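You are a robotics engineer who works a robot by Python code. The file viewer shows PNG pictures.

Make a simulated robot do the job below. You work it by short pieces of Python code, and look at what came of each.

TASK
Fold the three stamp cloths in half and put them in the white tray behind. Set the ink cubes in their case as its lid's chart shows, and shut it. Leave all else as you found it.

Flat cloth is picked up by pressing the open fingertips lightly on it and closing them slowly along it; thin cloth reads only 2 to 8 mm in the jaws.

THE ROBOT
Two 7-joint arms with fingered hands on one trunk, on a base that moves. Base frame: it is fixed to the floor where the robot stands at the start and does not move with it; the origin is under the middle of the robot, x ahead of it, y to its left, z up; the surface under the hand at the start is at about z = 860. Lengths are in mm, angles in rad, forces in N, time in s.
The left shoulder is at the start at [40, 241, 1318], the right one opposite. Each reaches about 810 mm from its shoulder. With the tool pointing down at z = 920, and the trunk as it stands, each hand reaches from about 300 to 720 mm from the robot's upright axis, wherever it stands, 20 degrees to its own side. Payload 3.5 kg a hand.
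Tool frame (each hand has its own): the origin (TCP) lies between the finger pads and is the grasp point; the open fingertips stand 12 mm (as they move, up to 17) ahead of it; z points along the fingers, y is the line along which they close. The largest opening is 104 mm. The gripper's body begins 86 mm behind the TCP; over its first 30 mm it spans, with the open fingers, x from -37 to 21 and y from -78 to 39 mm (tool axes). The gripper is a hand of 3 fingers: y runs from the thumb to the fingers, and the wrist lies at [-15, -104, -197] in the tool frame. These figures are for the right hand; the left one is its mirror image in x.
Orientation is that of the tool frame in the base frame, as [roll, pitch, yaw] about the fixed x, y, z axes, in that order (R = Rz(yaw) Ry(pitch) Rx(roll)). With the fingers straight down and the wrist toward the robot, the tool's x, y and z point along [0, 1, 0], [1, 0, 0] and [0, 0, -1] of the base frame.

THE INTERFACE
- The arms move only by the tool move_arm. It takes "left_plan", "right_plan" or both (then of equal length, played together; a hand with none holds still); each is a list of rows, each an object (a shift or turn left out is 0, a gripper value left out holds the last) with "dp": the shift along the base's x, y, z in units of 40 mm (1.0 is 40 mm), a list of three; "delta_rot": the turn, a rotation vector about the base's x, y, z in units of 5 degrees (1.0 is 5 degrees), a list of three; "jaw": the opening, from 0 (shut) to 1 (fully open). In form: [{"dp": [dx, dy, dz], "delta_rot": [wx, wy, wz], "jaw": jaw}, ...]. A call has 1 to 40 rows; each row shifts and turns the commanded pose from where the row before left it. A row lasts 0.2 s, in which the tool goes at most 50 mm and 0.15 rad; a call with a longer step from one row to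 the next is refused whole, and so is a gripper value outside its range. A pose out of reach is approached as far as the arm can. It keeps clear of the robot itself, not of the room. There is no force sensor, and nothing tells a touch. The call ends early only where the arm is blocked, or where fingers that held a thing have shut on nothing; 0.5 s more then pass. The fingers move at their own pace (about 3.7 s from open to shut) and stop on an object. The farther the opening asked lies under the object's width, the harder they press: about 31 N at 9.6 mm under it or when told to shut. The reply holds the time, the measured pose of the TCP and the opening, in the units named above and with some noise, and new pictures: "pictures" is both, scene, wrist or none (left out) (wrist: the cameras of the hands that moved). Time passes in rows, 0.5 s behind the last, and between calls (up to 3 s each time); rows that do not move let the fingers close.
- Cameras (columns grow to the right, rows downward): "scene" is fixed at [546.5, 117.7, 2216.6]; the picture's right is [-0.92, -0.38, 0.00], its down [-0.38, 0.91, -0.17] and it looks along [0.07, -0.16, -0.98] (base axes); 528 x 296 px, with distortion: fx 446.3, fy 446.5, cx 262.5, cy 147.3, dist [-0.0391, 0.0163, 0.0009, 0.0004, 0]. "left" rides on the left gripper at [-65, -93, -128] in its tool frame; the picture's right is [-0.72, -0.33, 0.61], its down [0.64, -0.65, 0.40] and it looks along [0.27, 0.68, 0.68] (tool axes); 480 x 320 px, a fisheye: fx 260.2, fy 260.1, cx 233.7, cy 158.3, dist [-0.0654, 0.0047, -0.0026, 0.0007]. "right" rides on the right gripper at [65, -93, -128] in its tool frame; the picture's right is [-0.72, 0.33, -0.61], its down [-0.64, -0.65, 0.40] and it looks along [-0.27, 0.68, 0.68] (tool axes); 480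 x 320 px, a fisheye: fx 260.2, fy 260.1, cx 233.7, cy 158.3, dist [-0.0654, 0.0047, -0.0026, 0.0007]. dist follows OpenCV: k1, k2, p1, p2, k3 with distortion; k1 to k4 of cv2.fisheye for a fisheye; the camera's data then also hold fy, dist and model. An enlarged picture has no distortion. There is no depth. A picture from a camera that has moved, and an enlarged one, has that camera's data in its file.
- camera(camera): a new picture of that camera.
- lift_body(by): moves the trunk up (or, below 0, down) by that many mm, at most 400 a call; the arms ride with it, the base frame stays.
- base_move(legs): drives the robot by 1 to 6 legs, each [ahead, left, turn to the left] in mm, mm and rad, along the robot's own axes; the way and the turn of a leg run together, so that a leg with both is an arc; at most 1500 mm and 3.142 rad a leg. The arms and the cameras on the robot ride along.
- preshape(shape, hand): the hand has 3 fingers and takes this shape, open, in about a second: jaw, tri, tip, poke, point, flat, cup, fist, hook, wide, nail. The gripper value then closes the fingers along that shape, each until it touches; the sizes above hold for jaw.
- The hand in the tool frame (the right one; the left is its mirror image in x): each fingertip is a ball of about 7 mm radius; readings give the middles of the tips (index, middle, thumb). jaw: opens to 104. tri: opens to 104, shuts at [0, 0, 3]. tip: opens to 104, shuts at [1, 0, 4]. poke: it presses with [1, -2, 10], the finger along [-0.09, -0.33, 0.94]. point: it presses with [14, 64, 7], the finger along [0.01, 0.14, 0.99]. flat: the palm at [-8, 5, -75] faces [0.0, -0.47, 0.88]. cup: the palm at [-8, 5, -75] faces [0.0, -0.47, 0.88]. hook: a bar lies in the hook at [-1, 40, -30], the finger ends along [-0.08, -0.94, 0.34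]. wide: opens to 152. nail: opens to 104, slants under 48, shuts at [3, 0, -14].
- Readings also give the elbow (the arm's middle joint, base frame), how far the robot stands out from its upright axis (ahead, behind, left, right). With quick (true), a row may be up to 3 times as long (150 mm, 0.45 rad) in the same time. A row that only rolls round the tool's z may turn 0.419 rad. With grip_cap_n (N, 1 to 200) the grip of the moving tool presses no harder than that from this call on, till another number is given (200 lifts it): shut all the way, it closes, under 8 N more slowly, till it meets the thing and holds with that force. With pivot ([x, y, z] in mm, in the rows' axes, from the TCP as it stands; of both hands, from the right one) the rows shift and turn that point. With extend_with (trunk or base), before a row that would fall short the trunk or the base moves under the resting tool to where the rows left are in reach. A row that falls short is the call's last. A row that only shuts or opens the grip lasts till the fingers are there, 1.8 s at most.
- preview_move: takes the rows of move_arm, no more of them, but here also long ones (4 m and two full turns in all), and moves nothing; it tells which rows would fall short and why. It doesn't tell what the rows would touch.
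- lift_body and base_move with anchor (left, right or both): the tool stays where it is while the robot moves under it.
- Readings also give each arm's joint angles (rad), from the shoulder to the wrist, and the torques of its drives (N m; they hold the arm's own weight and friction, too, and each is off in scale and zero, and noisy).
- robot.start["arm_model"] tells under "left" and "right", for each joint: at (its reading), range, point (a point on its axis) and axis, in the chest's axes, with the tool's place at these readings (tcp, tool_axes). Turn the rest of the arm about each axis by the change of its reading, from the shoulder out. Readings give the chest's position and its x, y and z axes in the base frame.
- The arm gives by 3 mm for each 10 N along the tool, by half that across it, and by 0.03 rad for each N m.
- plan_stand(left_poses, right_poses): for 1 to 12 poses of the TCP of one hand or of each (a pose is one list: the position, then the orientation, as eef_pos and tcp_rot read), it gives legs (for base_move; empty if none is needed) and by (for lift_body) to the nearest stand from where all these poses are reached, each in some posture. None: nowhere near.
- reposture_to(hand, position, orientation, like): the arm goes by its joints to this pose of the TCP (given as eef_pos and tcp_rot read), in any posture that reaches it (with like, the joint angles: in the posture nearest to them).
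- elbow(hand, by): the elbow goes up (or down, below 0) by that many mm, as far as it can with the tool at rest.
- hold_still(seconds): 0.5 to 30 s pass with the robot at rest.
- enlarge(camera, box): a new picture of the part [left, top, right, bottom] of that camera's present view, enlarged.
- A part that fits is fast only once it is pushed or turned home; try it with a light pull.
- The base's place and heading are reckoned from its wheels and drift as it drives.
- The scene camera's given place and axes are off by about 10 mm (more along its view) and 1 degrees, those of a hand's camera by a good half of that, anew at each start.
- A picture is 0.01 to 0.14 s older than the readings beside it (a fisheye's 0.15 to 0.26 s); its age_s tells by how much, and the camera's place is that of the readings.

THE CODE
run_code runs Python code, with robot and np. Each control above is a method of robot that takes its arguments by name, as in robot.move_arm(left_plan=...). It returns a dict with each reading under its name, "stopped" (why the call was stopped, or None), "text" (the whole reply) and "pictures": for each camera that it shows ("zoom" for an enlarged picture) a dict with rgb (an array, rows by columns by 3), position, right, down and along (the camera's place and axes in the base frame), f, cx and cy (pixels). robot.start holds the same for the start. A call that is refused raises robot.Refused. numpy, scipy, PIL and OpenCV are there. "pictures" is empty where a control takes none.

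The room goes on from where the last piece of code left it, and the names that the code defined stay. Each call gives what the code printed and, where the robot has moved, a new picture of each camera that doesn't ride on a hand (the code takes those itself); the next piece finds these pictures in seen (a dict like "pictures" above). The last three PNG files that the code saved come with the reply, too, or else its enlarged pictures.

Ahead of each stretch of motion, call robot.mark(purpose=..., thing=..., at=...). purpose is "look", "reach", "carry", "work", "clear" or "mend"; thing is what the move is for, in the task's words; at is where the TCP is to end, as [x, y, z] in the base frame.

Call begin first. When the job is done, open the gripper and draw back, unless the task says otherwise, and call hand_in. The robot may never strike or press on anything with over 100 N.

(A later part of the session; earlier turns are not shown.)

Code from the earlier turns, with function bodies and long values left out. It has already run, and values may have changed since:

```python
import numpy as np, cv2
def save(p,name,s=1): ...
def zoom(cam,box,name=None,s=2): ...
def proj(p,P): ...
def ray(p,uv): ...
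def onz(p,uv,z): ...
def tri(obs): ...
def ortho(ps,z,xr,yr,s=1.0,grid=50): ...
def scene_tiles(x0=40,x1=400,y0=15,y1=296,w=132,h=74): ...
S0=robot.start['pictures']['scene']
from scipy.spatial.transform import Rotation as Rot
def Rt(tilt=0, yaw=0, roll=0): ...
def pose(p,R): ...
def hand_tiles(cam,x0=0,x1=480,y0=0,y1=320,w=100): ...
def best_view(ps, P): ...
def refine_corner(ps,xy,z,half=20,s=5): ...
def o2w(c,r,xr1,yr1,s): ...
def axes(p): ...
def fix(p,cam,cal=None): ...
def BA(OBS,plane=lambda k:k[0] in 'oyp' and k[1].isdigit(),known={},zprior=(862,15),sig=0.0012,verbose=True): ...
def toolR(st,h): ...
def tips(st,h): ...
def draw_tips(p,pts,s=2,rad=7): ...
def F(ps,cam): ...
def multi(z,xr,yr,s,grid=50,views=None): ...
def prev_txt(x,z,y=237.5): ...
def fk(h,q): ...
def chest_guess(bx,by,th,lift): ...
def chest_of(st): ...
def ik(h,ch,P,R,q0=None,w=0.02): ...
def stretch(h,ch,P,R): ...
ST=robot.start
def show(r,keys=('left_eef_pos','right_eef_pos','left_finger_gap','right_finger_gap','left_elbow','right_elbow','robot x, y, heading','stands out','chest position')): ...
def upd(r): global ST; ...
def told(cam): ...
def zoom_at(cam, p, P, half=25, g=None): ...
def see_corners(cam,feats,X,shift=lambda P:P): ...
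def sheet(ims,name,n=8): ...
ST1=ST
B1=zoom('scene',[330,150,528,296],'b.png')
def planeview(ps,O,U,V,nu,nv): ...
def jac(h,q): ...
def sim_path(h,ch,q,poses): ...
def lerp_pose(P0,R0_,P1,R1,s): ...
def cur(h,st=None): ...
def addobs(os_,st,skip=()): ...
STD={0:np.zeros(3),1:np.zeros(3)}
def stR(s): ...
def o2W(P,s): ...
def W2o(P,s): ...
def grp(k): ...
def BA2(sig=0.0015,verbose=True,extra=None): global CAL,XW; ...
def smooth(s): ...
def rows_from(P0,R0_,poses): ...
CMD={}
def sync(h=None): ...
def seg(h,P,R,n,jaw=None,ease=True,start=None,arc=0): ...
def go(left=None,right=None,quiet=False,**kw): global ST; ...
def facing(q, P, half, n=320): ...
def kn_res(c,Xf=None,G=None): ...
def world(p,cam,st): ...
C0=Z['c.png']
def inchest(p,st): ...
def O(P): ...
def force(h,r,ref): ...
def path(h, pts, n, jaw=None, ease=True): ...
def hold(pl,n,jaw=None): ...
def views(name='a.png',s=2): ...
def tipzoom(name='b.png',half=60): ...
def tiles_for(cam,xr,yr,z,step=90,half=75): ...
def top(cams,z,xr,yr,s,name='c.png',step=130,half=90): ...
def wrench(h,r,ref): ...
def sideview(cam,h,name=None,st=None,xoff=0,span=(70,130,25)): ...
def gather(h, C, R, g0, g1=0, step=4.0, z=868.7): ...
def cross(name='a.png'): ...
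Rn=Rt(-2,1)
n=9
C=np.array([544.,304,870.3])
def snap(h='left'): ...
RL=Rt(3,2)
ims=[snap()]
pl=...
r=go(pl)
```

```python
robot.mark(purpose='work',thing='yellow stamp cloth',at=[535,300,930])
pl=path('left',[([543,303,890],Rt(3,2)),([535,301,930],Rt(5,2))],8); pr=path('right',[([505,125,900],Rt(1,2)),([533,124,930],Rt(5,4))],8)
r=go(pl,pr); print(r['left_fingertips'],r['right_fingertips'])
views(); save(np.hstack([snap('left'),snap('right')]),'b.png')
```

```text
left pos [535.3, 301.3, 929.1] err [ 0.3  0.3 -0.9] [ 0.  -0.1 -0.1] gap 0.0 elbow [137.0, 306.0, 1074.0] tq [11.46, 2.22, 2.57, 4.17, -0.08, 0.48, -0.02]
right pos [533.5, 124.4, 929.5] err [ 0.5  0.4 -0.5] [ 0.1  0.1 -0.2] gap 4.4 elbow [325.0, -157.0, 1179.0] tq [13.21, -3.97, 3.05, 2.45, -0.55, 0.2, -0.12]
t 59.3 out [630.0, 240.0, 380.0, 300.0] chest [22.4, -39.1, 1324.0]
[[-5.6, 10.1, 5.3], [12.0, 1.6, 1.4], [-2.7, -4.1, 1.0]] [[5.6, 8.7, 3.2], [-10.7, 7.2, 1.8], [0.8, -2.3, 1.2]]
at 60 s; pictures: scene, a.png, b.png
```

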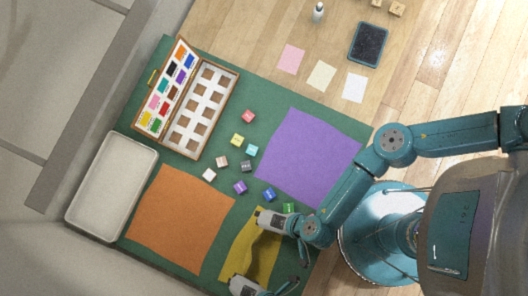

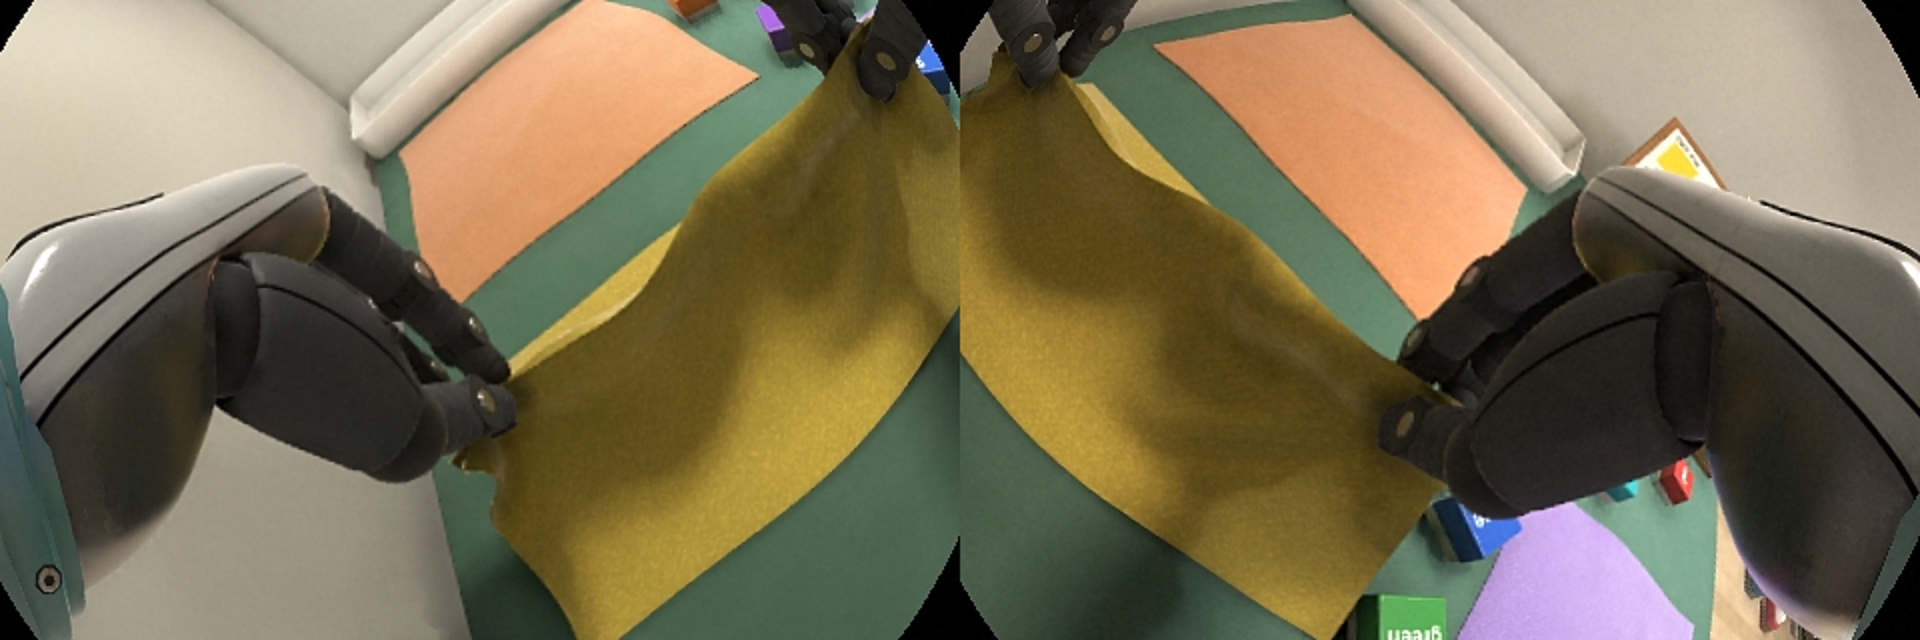

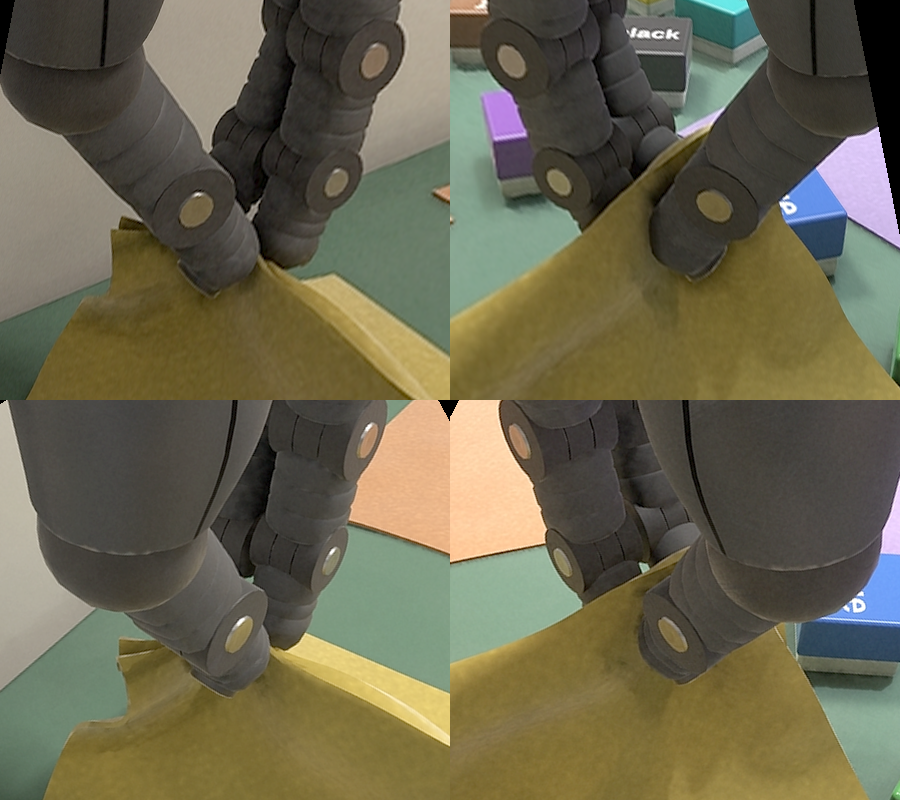

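```python
q=inchest(B1,ST1)
for uv in [(640,160),(612,230),(592,290),(583,360),(584,440),(590,520)]:
    d=ray(q,np.array(uv)/2); print(uv,[(q['position']+d*(z_-q['position'][2])/d[2]).round()[:2].tolist() for z_ in (-270,-310,-350,-390)])
def base_of(st): 
    c,R=chest_of(st); th=np.arctan2(-R[0,1],R[1,1]); return np.array(st['robot x, y, heading'][:2]),th
for stand in [(225,30,.15,-100),(225,45,.12,-100),(225,60,.10,-100),(235,45,.12,-110),(225,45,.12,-130)]:
    ch=chest_guess(*stand)
    print(stand,[ (t,round(stretch('left',ch,[1035,294,980],Rt(t,0))),round(stretch('right',ch,[1028,116,980],Rt(t,15)))) for t in (40,48,55,62)])
```

```text
(640, 160) [[145.0, -107.0], [134.0, -112.0], [122.0, -118.0], [111.0, -124.0]]
(612, 230) [[156.0, -58.0], [145.0, -62.0], [133.0, -66.0], [122.0, -70.0]]
(592, 290) [[162.0, -17.0], [151.0, -19.0], [140.0, -22.0], [129.0, -25.0]]
(583, 360) [[160.0, 29.0], [149.0, 28.0], [138.0, 27.0], [127.0, 25.0]]
(584, 440) [[152.0, 78.0], [140.0, 79.0], [129.0, 79.0], [118.0, 80.0]]
(590, 520) [[140.0, 127.0], [128.0, 129.0], [116.0, 131.0], [105.0, 133.0]]
(225, 30, 0.15, -100) [(40, 588, 577), (48, 587, 576), (55, 592, 581), (62, 600, 589)]
(225, 45, 0.12, -100) [(40, 581, 578), (48, 580, 577), (55, 584, 582), (62, 593, 590)]
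(225, 60, 0.1, -100) [(40, 576, 577), (48, 575, 576), (55, 579, 580), (62, 588, 589)]
(235, 45, 0.12, -110) [(40, 565, 564), (48, 564, 563), (55, 568, 567), (62, 576, 575)]
(225, 45, 0.12, -130) [(40, 564, 562), (48, 562, 559), (55, 565, 563), (62, 572, 570)]
at 60 s; pictures: none, as the robot has not moved
```

```python
def ride(P,R,frm,to):
    # a pose that rides with the base from stand frm to stand to
    Rz=Rot.from_euler('z',to[2]-frm[2]).as_matrix()
    return Rz@(np.array(P,float)-[frm[0],frm[1],0])+[to[0],to[1],0], Rz@R
NOW=(4.9,-39,0.178); FWD=(225,35,0.135)
cl=ride([968,287,1125],Rt(45,4),FWD,NOW); cr=ride([961,110,1125],Rt(45,12),FWD,NOW); print(cl[0],cr[0])
pl=path('left',[([545,292,1000],Rt(12,3)),([610,272,1070],Rt(28,4)),cl],18); pr=path('right',[([543,115,1000],Rt(12,7)),([609,95,1070],Rt(28,11)),cr],18)
print([round(np.linalg.norm(a[0]-b[0]),1) for a,b in zip(pl,pr)])
print(robot.preview_move(left_plan=rows_from(*CMD['left'],pl),right_plan=rows_from(*CMD['right'],pr))['text'])
robot.mark(purpose='carry',thing='yellow stamp cloth',at=[float(v) for v in cl[0]])
r=go(pl,pr); print(r['left_fingertips'],r['right_fingertips'])
views(); save(np.hstack([snap('left'),snap('right')]),'b.png')
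zoom('scene',[120,130,330,296],'c.png')
```

```text
[ 736.38054132  244.70621719 1125.        ] [ 736.99566658   67.56892123 1125.        ]
[np.float64(177.0), np.float64(177.0), np.float64(177.0), np.float64(177.0), np.float64(177.0), np.float64(177.0), np.float64(177.0), np.float64(176.9), np.float64(176.9), np.float64(177.0), np.float64(177.0), np.float64(177.0), np.float64(177.0), np.float64(177.1), np.float64(177.1), np.float64(177.1), np.float64(177.1), np.float64(177.1)]
every row is in reach
left fingertips at the last pose, as now bent (base frame): [[748.0, 240.0, 1127.0], [738.0, 255.0, 1124.0], [735.0, 242.0, 1120.0]]
right fingertips at the last pose, as now bent (base frame): [[744.0, 76.0, 1129.0], [746.0, 60.0, 1128.0], [737.0, 69.0, 1122.0]]
left pos [736.5, 245.0, 1124.0] err [ 0.1  0.3 -1. ] [ 0.1  0.  -0.2] gap 0.0 elbow [246.0, 257.0, 1156.0] tq [15.45, -1.34, 2.25, 4.34, -0.31, 0.56, 0.03]
right pos [737.3, 68.5, 1124.4] err [ 0.3  0.9 -0.6] [ 0.3 -0.1 -0.1] gap 4.4 elbow [372.0, -222.0, 1241.0] tq [16.86, -1.03, 3.72, 1.86, -0.58, -0.35, -0.04]
t 63.9 out [790.0, 240.0, 320.0, 310.0] chest [22.5, -39.0, 1324.5]
[[-5.6, 10.1, 5.3], [9.8, 2.3, 1.6], [-2.9, -3.7, 1.1]] [[5.6, 8.7, 3.2], [-10.7, 7.2, 1.8], [1.4, -3.0, -0.6]]
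at 64 s; pictures: scene, a.png, b.png, c.png
```

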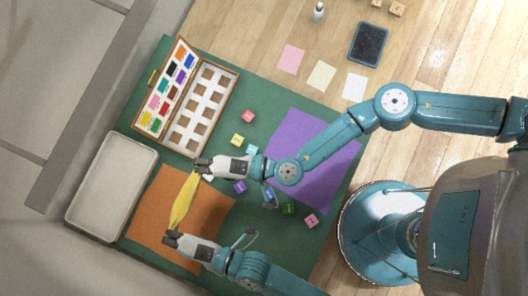

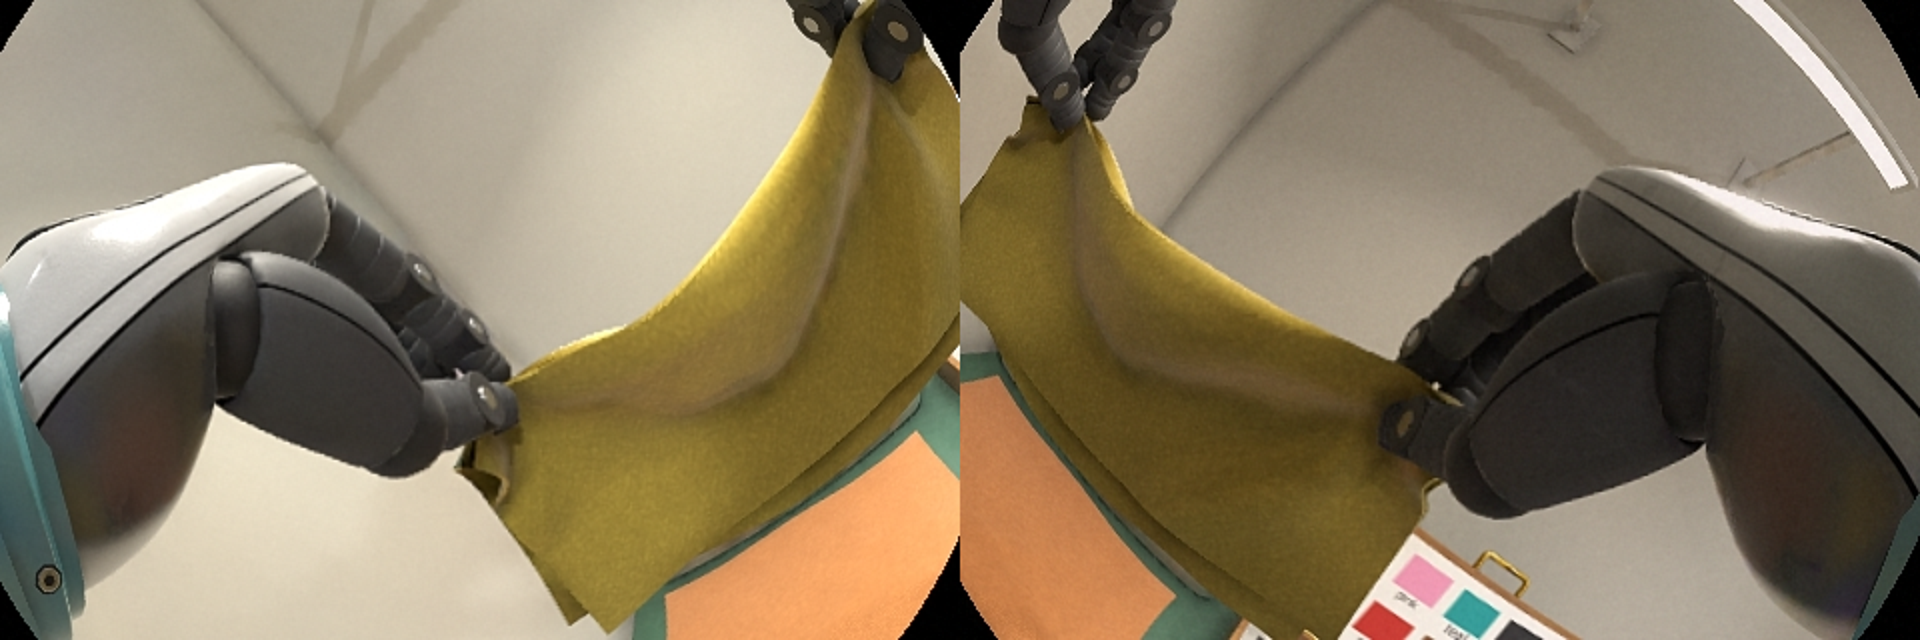

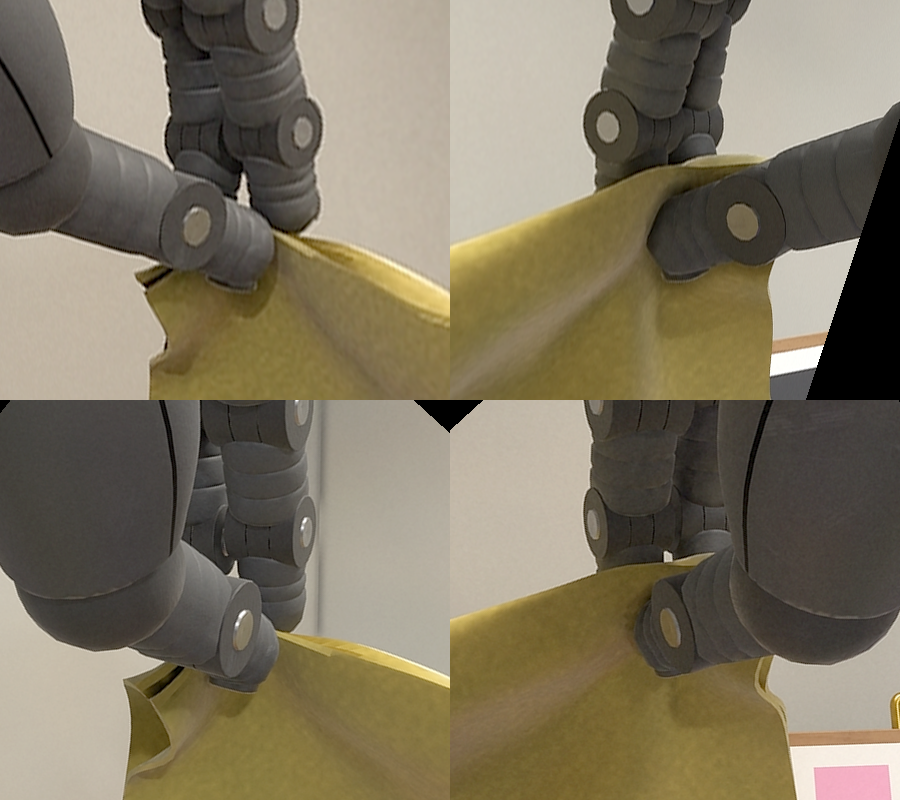

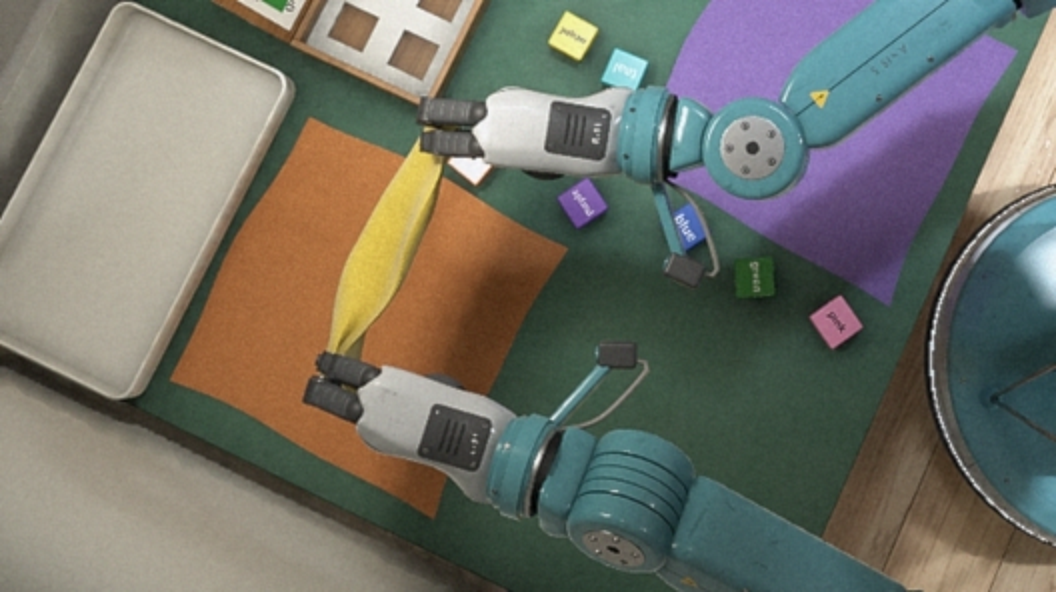

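```python
def frontview(cam,x,yr,zr,s=2.5):
    p=told(cam); T=[zoom(cam,[0,0,480,320])]
    for y in np.arange(yr[0]+40,yr[1],90):
        for z_ in np.arange(zr[0]+40,zr[1],90):
            t=zoom_at(cam,p,[x,y,z_],60)
            if t is not None: T.append(t)
    im=planeview(F(T,cam),[x,yr[1],zr[1]],[0,-1/s,0],[0,0,-1/s],int((yr[1]-yr[0])*s),int((zr[1]-zr[0])*s)); im=(255*(im/255.)**0.75).astype(np.uint8); o=im.copy()
    for y in range(int(np.ceil(yr[0]/25))*25,int(yr[1]),25): c=int((yr[1]-y)*s); cv2.line(o,(c,0),(c,2000),(255,255,255),1)
    for z_ in range(int(np.ceil(zr[0]/25))*25,int(zr[1]),25): c=int((zr[1]-z_)*s); cv2.line(o,(0,c),(2000,c),(255,255,255),1)
    im=(0.75*im+0.25*o).astype(np.uint8)
    for y in range(int(np.ceil(yr[0]/50))*50,int(yr[1]),50): cv2.putText(im,str(y),(int((yr[1]-y)*s),12),0,0.4,(255,0,0),1)
    for z_ in range(int(np.ceil(zr[0]/25))*25,int(zr[1]),25): cv2.putText(im,str(z_),(0,int((zr[1]-z_)*s)),0,0.4,(255,0,0),1)
    return im
save(np.hstack([frontview(c,745,(0,320),(960,1160),2.8) for c in ('left','right')]),'a.png')
pR=told('right'); q=fix(pR,'right'); qs=fix(S0,'scene')
print([(q['position']+ray(q,uv)*(1125-q['position'][0])/ray(q,uv)[0]).round() for uv in [(305,17),(392,88)]])
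print([[ (qs['position']+ray(qs,uv)*(x-546)/ray(qs,uv)[0]).round() for x in (950,1000,1050)] for uv in [(45,212),(25,204)]], ray(q,(470,93)),q['position'])
```

```text
[array([1125.,  173., 1526.]), array([1125., -110., 1554.])]
[[array([ 950.,  276., 1341.]), array([1000.,  295., 1232.]), array([1050.,  315., 1123.])], [array([ 950.,  262., 1428.]), array([1000.,  280., 1329.]), array([1050.,  298., 1231.])]] [ 0.52460912 -0.47606875  0.70579304] [ 588.34556839   88.33944374 1151.48012965]
at 64 s; pictures: a.png
```

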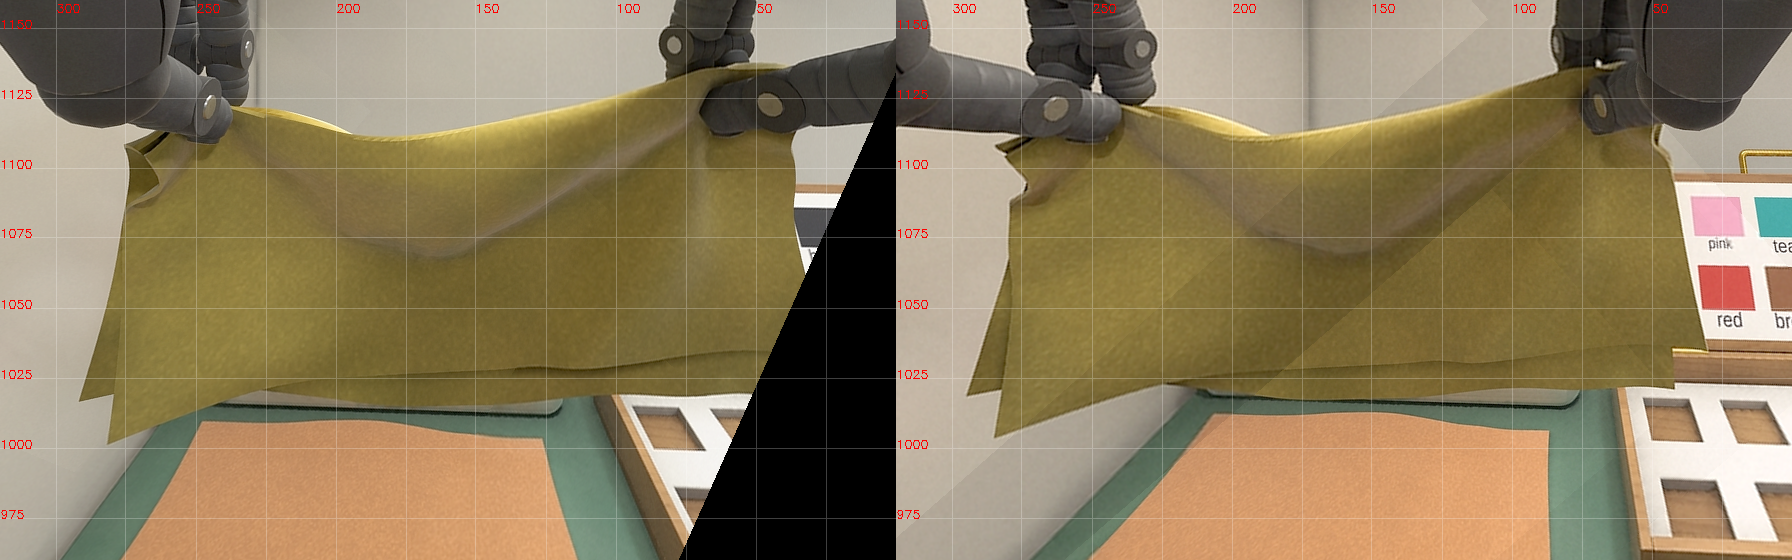

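```python
robot.mark(purpose='carry',thing='yellow stamp cloth',at=[968,287,1125])
r=upd(robot.base_move(legs=[[229,39,-0.043]])); sync(); print(r['chest axes'],r['left_joint torques'],r['right_joint torques'])
for x in (1000,1020,1035,1050,1070):
    print(x,robot.plan_stand(left_poses=[pose([x,287,980],Rt(45,4))],right_poses=[pose([x-7,110,980],Rt(45,12))])['text'].replace('\n',' '))
views(); zoom('scene',[200,150,528,296],'b.png')
```

```text
t 66.5 stopped None {'L_eef_pos': [959.4, 288.1, 1124.1], 'R_eef_pos': [952.7, 111.7, 1124.8], 'L_finger_gap': 0.0, 'R_finger_gap': 4.4, 'L_elbow': [470.0, 320.0, 1156.0], 'R_elbow': [576.0, -163.0, 1241.0], 'robot x, y, heading': [216.2, 32.0, 0.136], 'stands out': [790.0, 240.0, 320.0, 310.0], 'chest position': [234.1, 34.2, 1324.5]}
[[0.9894, 0.1358, -0.0519], [-0.1359, 0.9907, 0.0], [0.0514, 0.0071, 0.9987]] [15.4, -1.07, 1.99, 4.74, -0.23, 0.58, 0.01] [16.49, -1.06, 3.57, 1.52, -0.54, -0.22, -0.07]
1000 legs: [] by: -400.0
1020 legs: [] by: -400.0
1035 legs: [] by: -400.0
1050 legs: [] by: -400.0
1070 legs: [] by: -400.0
at 67 s; pictures: scene, a.png, b.png
```

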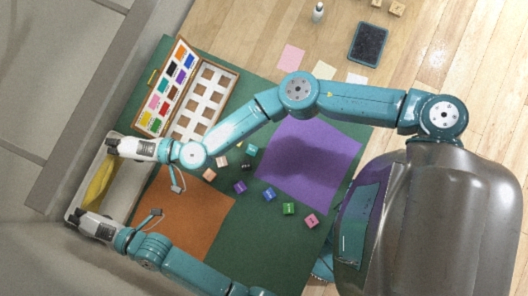

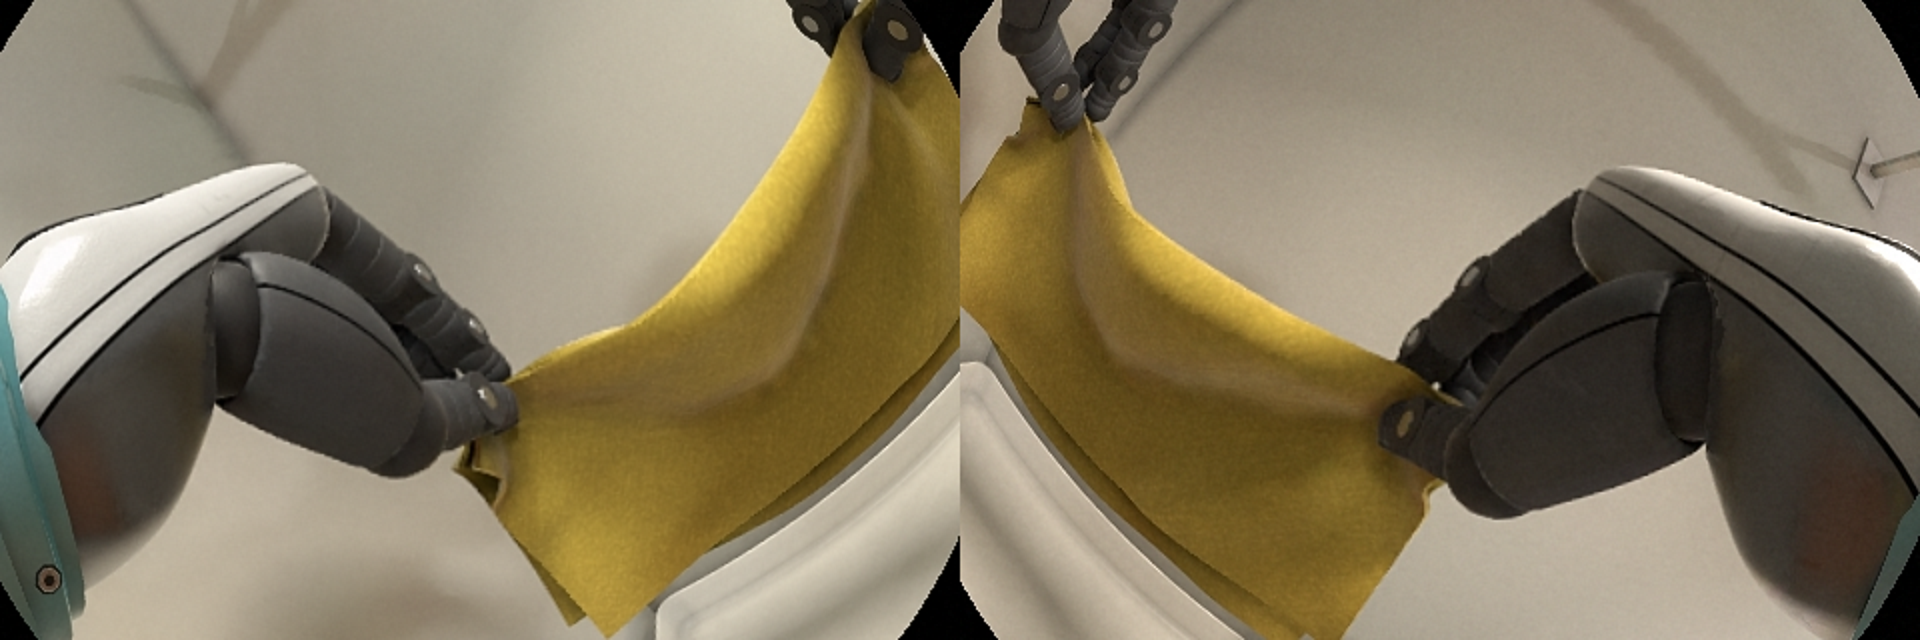

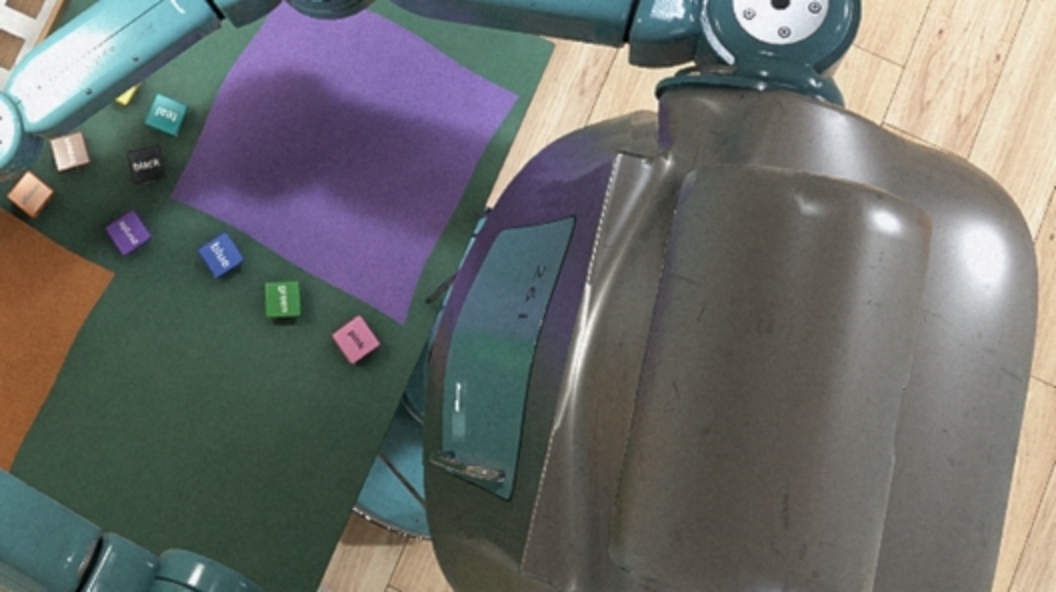

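```python
z=zoom('scene',[300,185,388,235],'a.png'); B4=zoom('scene',[300,130,460,296],'b.png')
for a,b in (((688,175),None),):
    pass
for by in (100,):
  for x in (900,940,960,980,1000):
    print(x,robot.plan_stand(left_poses=[pose([x,287,980],Rt(45,4))],right_poses=[pose([x-7,110,980],Rt(45,12))])['text'].replace('\n',' '))
```

```text
900 legs: [] by: -200.0
940 legs: [] by: -200.0
960 legs: [] by: -300.0
980 legs: [] by: -300.0
1000 legs: [] by: -400.0
at 68 s; pictures: scene, a.png, b.png
```

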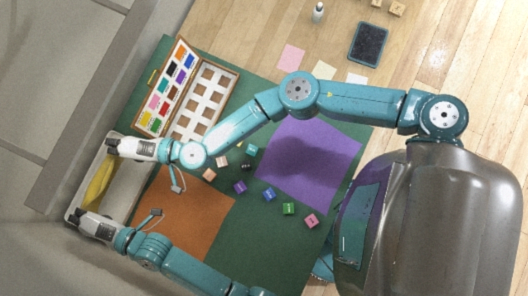

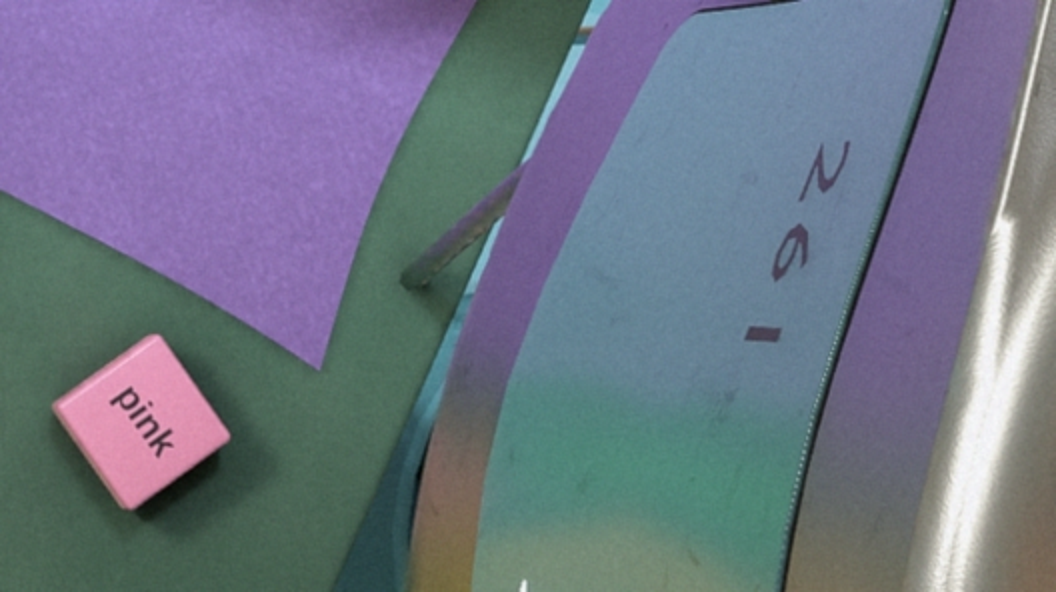

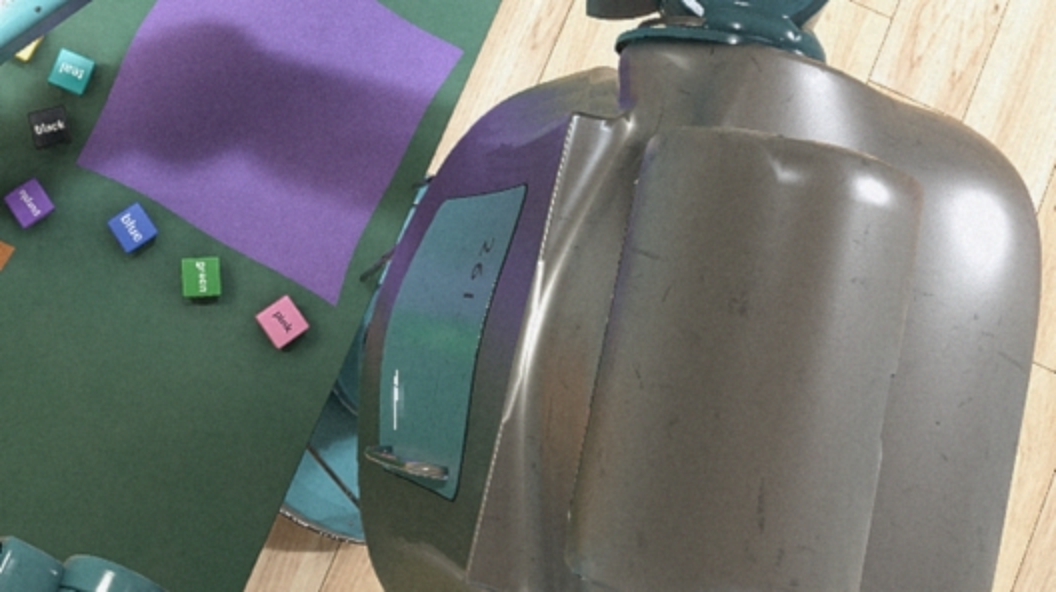

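```python
for P in ([800,-100,1100],[900,-100,1000],[1000,-100,1000],[1040,-100,1000],[1080,-100,1000],[1120,-100,1000]):
    print('R',P,robot.plan_stand(right_poses=[pose(P,Rt(45,5))])['text'].replace('\n',' '))
for P in ([850,287,980],[900,287,980],[950,287,980],[1000,287,980]):
    print('L',P,robot.plan_stand(left_poses=[pose(P,Rt(45,4))])['text'].replace('\n',' '), '| R',robot.plan_stand(right_poses=[pose([P[0],110,980],Rt(45,12))])['text'].replace('\n',' '))
STF=ST
for a,b,c in (((707,213),(688,175),(445,200)),((855,211),(835,163),(526,185)),((595,487),(626,467),(367,451)),((722,524),(760,494),(447,472)),((950,141),(912,84),(574,116))):
    print(tri([(inchest(C0,robot.start),np.array(a)/2),(inchest(B1,ST1),np.array(b)/2),(inchest(B4,STF),np.array(c)/2)]))
q=inchest(B4,STF)
for uv in [(405,240),(378,310),(360,380),(358,460)]:
    d=ray(q,np.array(uv)/2); print(uv,[(q['position']+d*(z_-q['position'][2])/d[2]).round()[:2].tolist() for z_ in (-230,-270,-310,-350)])
```

```text
R [800, -100, 1100] legs: [] by: 0.0
R [900, -100, 1000] legs: [] by: -100.0
R [1000, -100, 1000] legs: [] by: -200.0
R [1040, -100, 1000] legs: [] by: -300.0
R [1080, -100, 1000] legs: [] by: -400.0
R [1120, -100, 1000] legs: [] by: -400.0
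L [850, 287, 980] legs: [] by: -100.0 | R legs: [] by: -100.0
L [900, 287, 980] legs: [] by: -200.0 | R legs: [] by: -200.0
L [950, 287, 980] legs: [] by: -200.0 | R legs: [] by: -300.0
L [1000, 287, 980] legs: [] by: -400.0 | R legs: [] by: -400.0
(array([ 125.0951119 ,  -98.49337587, -234.49794823]), [0.2545927221938071, 0.2581094773136768, 0.06211862547559123])
(array([  99.91433985, -100.27848137,  -75.15317788]), [0.6622878080726594, 0.7071376302116512, 0.4562046123942078])
(array([ 139.79020349,   87.68798246, -215.44496137]), [1.210525514346219, 0.2861349265637011, 1.4363912637071243])
(array([ 103.04789866,   82.73680943, -102.16681585]), [0.7893103253161569, 1.0644116048934085, 1.5615446771417705])
(array([  94.39130793, -136.85482448,   -5.2387547 ]), [0.2771653579628915, 0.3304306444655471, 0.19209675291694708])
(405, 240) [[147.0, -63.0], [142.0, -67.0], [138.0, -70.0], [133.0, -74.0]]
(378, 310) [[154.0, -10.0], [150.0, -12.0], [145.0, -13.0], [141.0, -15.0]]
(360, 380) [[155.0, 41.0], [150.0, 41.0], [146.0, 41.0], [142.0, 41.0]]
(358, 460) [[143.0, 94.0], [139.0, 96.0], [134.0, 98.0], [129.0, 100.0]]
at 68 s; pictures: scene
```

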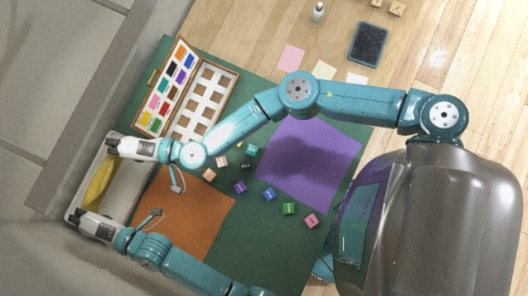

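```python
robot.mark(purpose='carry',thing='yellow stamp cloth',at=[981,287,1030])
r=upd(robot.base_move(legs=[[22,-4,0]])); print(r['chest axes'],r['left_joint torques'],r['right_joint torques'])
if not r['stopped']:
    r=upd(robot.lift_body(by=-95)); print(r['chest axes'],r['left_joint torques'],r['right_joint torques'],r['left_joint angles'],r['right_joint angles'])
sync(); views()
STD[2]=STD[1].copy(); SID=2
top(['scene','left','right'],898,(880,1130),(20,400),1.6)
```

```text
t 68.8 stopped None {'L_eef_pos': [983.1, 287.8, 1122.7], 'R_eef_pos': [976.5, 111.3, 1123.5], 'L_finger_gap': 0.0, 'R_finger_gap': 4.4, 'L_elbow': [492.0, 320.0, 1156.0], 'R_elbow': [598.0, -163.0, 1241.0], 'robot x, y, heading': [235.3, 32.8, 0.137], 'stands out': [790.0, 240.0, 320.0, 310.0], 'chest position': [258.2, 33.7, 1324.4]}
[[0.9893, 0.136, -0.0535], [-0.1361, 0.9907, 0.0002], [0.053, 0.0071, 0.9986]] [15.66, -0.99, 2.19, 4.44, -0.26, 0.62, 0.02] [16.52, -1.39, 3.46, 1.51, -0.56, -0.05, -0.07]
t 70.6 stopped None {'L_eef_pos': [981.1, 287.3, 1030.8], 'R_eef_pos': [974.9, 110.6, 1030.9], 'L_finger_gap': 0.0, 'R_finger_gap': 4.4, 'L_elbow': [495.0, 301.0, 1034.0], 'R_elbow': [563.0, -131.0, 1047.0], 'robot x, y, heading': [235.3, 32.8, 0.137], 'stands out': [790.0, 240.0, 290.0, 300.0], 'chest position': [276.2, 36.4, 1230.0]}
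[[0.9849, 0.1354, -0.1083], [-0.1362, 0.9907, 0.0], [0.1073, 0.0147, 0.9941]] [14.22, -1.79, 1.18, 4.55, -0.26, 0.72, 0.06] [14.44, -3.42, 1.39, 4.74, -0.42, 0.85, 0.02] [0.892, -0.007, -0.206, 1.127, -0.134, -0.487, 0.267] [0.958, -0.061, -0.649, 1.108, -0.522, -0.682, 0.944]
at 72 s; pictures: scene, a.png, c.png
```

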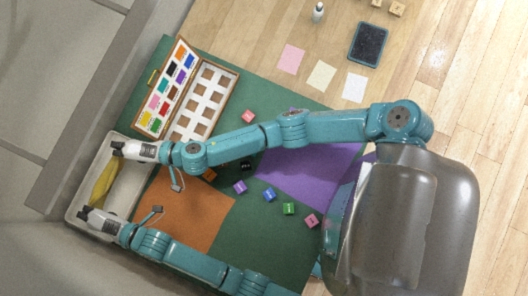

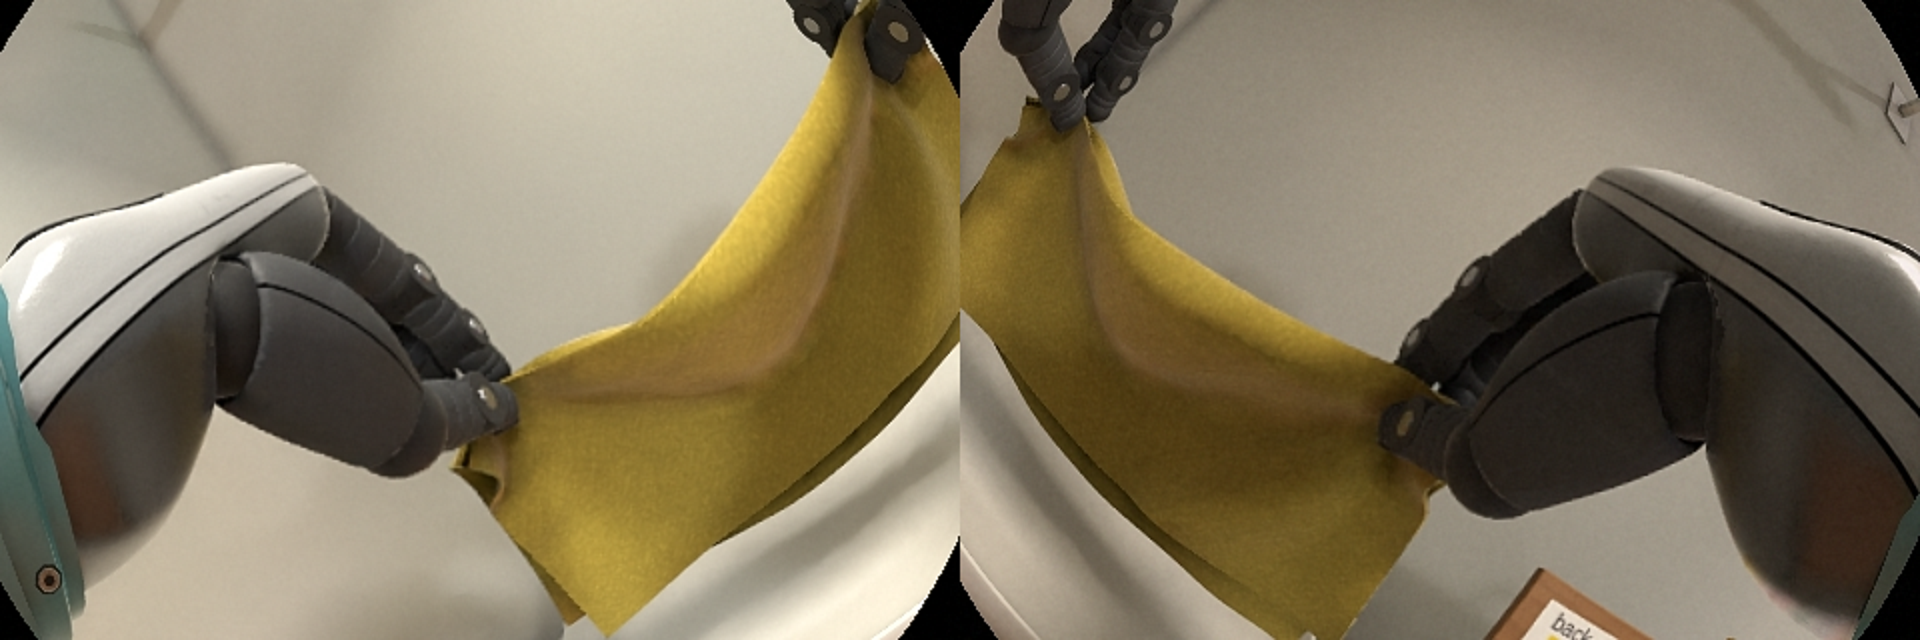

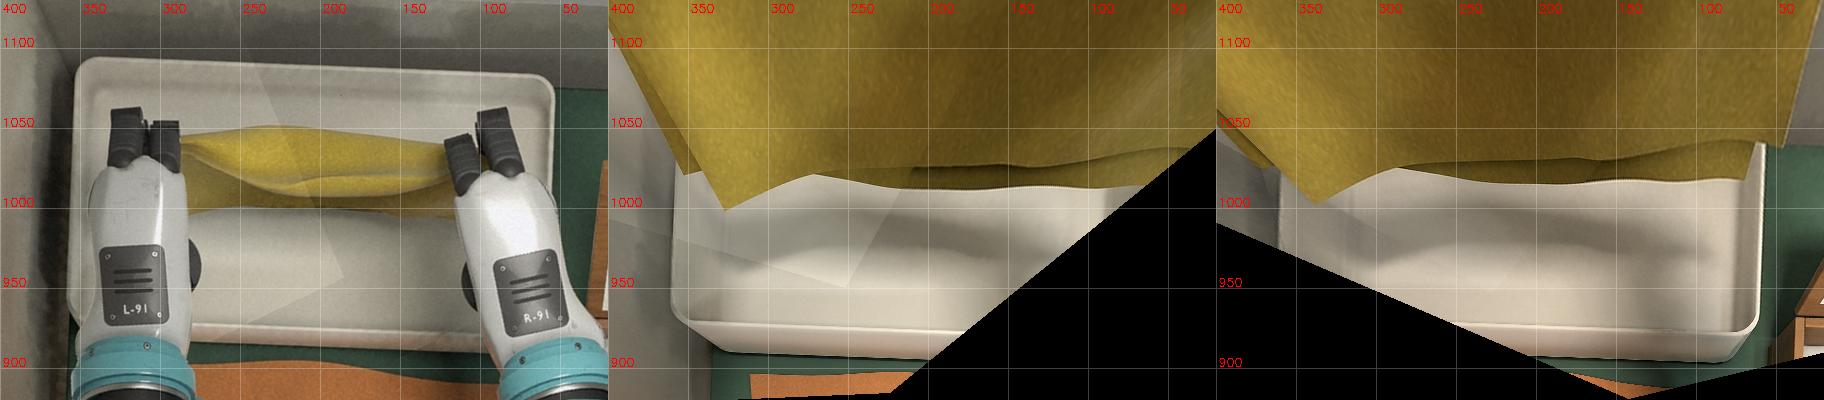

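```python
for x in (1030,1035,1040,1045,1050):
  for t in (45,52):
    r=robot.preview_move(left_plan=rows_from(*CMD['left'],[([x,287,982],Rt(t,3))]),right_plan=rows_from(*CMD['right'],[([x-6,111,978],Rt(t,14))]))
    ch=chest_of(ST)
    print(x,t,round(stretch('left',ch,[x,287,982],Rt(t,3))),round(stretch('right',ch,[x-6,111,978],Rt(t,14))),[l[:130] for l in r['text'].split('\n') if 'fingertips' not in l])
```

```text
1030 45 582 580 ['every row is in reach']
1030 52 585 583 ['every row is in reach']
1035 45 587 584 ['left hand would fall short: row 1 (row 1: the arm is stretched; short by 6.0 mm and 0.0 rad; the last pose is in reach with the tr']
1035 52 590 587 ['left hand would fall short: row 1 (row 1: the arm is stretched; short by 8.0 mm and 0.017 rad; the last pose is in reach with the ', 'right hand would fall short: row 1 (row 1: the arm is stretched; short by 5.0 mm and 0.0 rad; the last pose is in reach with the t']
1040 45 592 588 ['left hand would fall short: row 1 (row 1: the arm is stretched; short by 10.0 mm and 0.0 rad; the last pose is in reach with the t', 'right hand would fall short: row 1 (row 1: the arm is stretched; short by 6.0 mm and 0.0 rad; the last pose is in reach with the t']
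1040 52 594 591 ['left hand would fall short: row 1 (row 1: the arm is stretched; short by 12.0 mm and 0.017 rad; the last pose is in reach with the', 'right hand would fall short: row 1 (row 1: the arm is stretched; short by 9.0 mm and 0.017 rad; the last pose is in reach with the']
1045 45 597 592 ['left hand would fall short: row 1 (row 1: the arm is stretched; short by 16.0 mm and 0.0 rad; the last pose is in reach with the t', 'right hand would fall short: row 1 (row 1: the arm is stretched; short by 11.0 mm and 0.0 rad; the last pose is in reach with the ']
1045 52 599 595 ['left hand would fall short: row 1 (row 1: the arm is stretched; short by 16.0 mm and 0.017 rad; the last pose is in reach with the', 'right hand would fall short: row 1 (row 1: the arm is stretched; short by 16.0 mm and 0.017 rad; the last pose is in reach with th']
1050 45 601 597 ['left hand would fall short: row 1 (row 1: the arm is stretched; short by 20.0 mm and 0.0 rad; the last pose is in reach with the t', 'right hand would fall short: row 1 (row 1: the arm is stretched; short by 17.0 mm and 0.0 rad; the last pose is in reach with the ']
1050 52 604 600 ['left hand would fall short: row 1 (row 1: the arm is stretched; short by 21.0 mm and 0.035 rad; the last pose is in reach with the', 'right hand would fall short: row 1 (row 1: the arm is stretched; short by 19.0 mm and 0.035 rad; the last pose is in reach with th']
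at 72 s; pictures: scene
```

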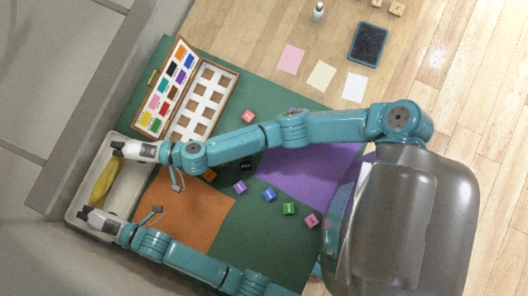

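```python
def both(wps,n,dx=-6,dz=-3,yl=287,yr=110.5,wl=3,wr=14,jaw=None):
    pl=path('left',[([x,yl,z_],Rt(t,wl)) for x,z_,t in wps],n,jaw); pr=path('right',[([x+dx,yr,z_+dz],Rt(t,wr)) for x,z_,t in wps],n,jaw)
    return pl,pr
robot.mark(purpose='carry',thing='yellow stamp cloth',at=[995,287,943])
pl,pr=both([(1018,1012,45),(1028,990,45)],8,dx=-4)
r=go(pl,pr,quiet=True)
pl,pr=both([(1023,972,45),(1012,957,45),(994,943,44)],10,dx=-5)
r=go(pl,pr)
views(); top(['scene','left','right'],864,(880,1130),(20,400),1.6)
```

```text
left pos [994.6, 287.5, 940.6] err [ 0.6  0.5 -2.4] [-0.  -0.3 -0.2] gap 0.0 elbow [504.0, 297.0, 1043.0] tq [14.97, -0.67, 0.86, 4.75, -0.08, 0.6, -0.02]
right pos [989.7, 110.9, 938.4] err [ 0.7  0.4 -1.6] [-0.3  0.1 -0.3] gap 4.4 elbow [586.0, -135.0, 1080.0] tq [16.08, -2.76, 2.65, 2.88, -0.36, -0.11, -0.04]
t 75.8 out [800.0, 240.0, 290.0, 300.0] chest [277.1, 36.6, 1229.5]
at 76 s; pictures: scene, a.png, c.png
```

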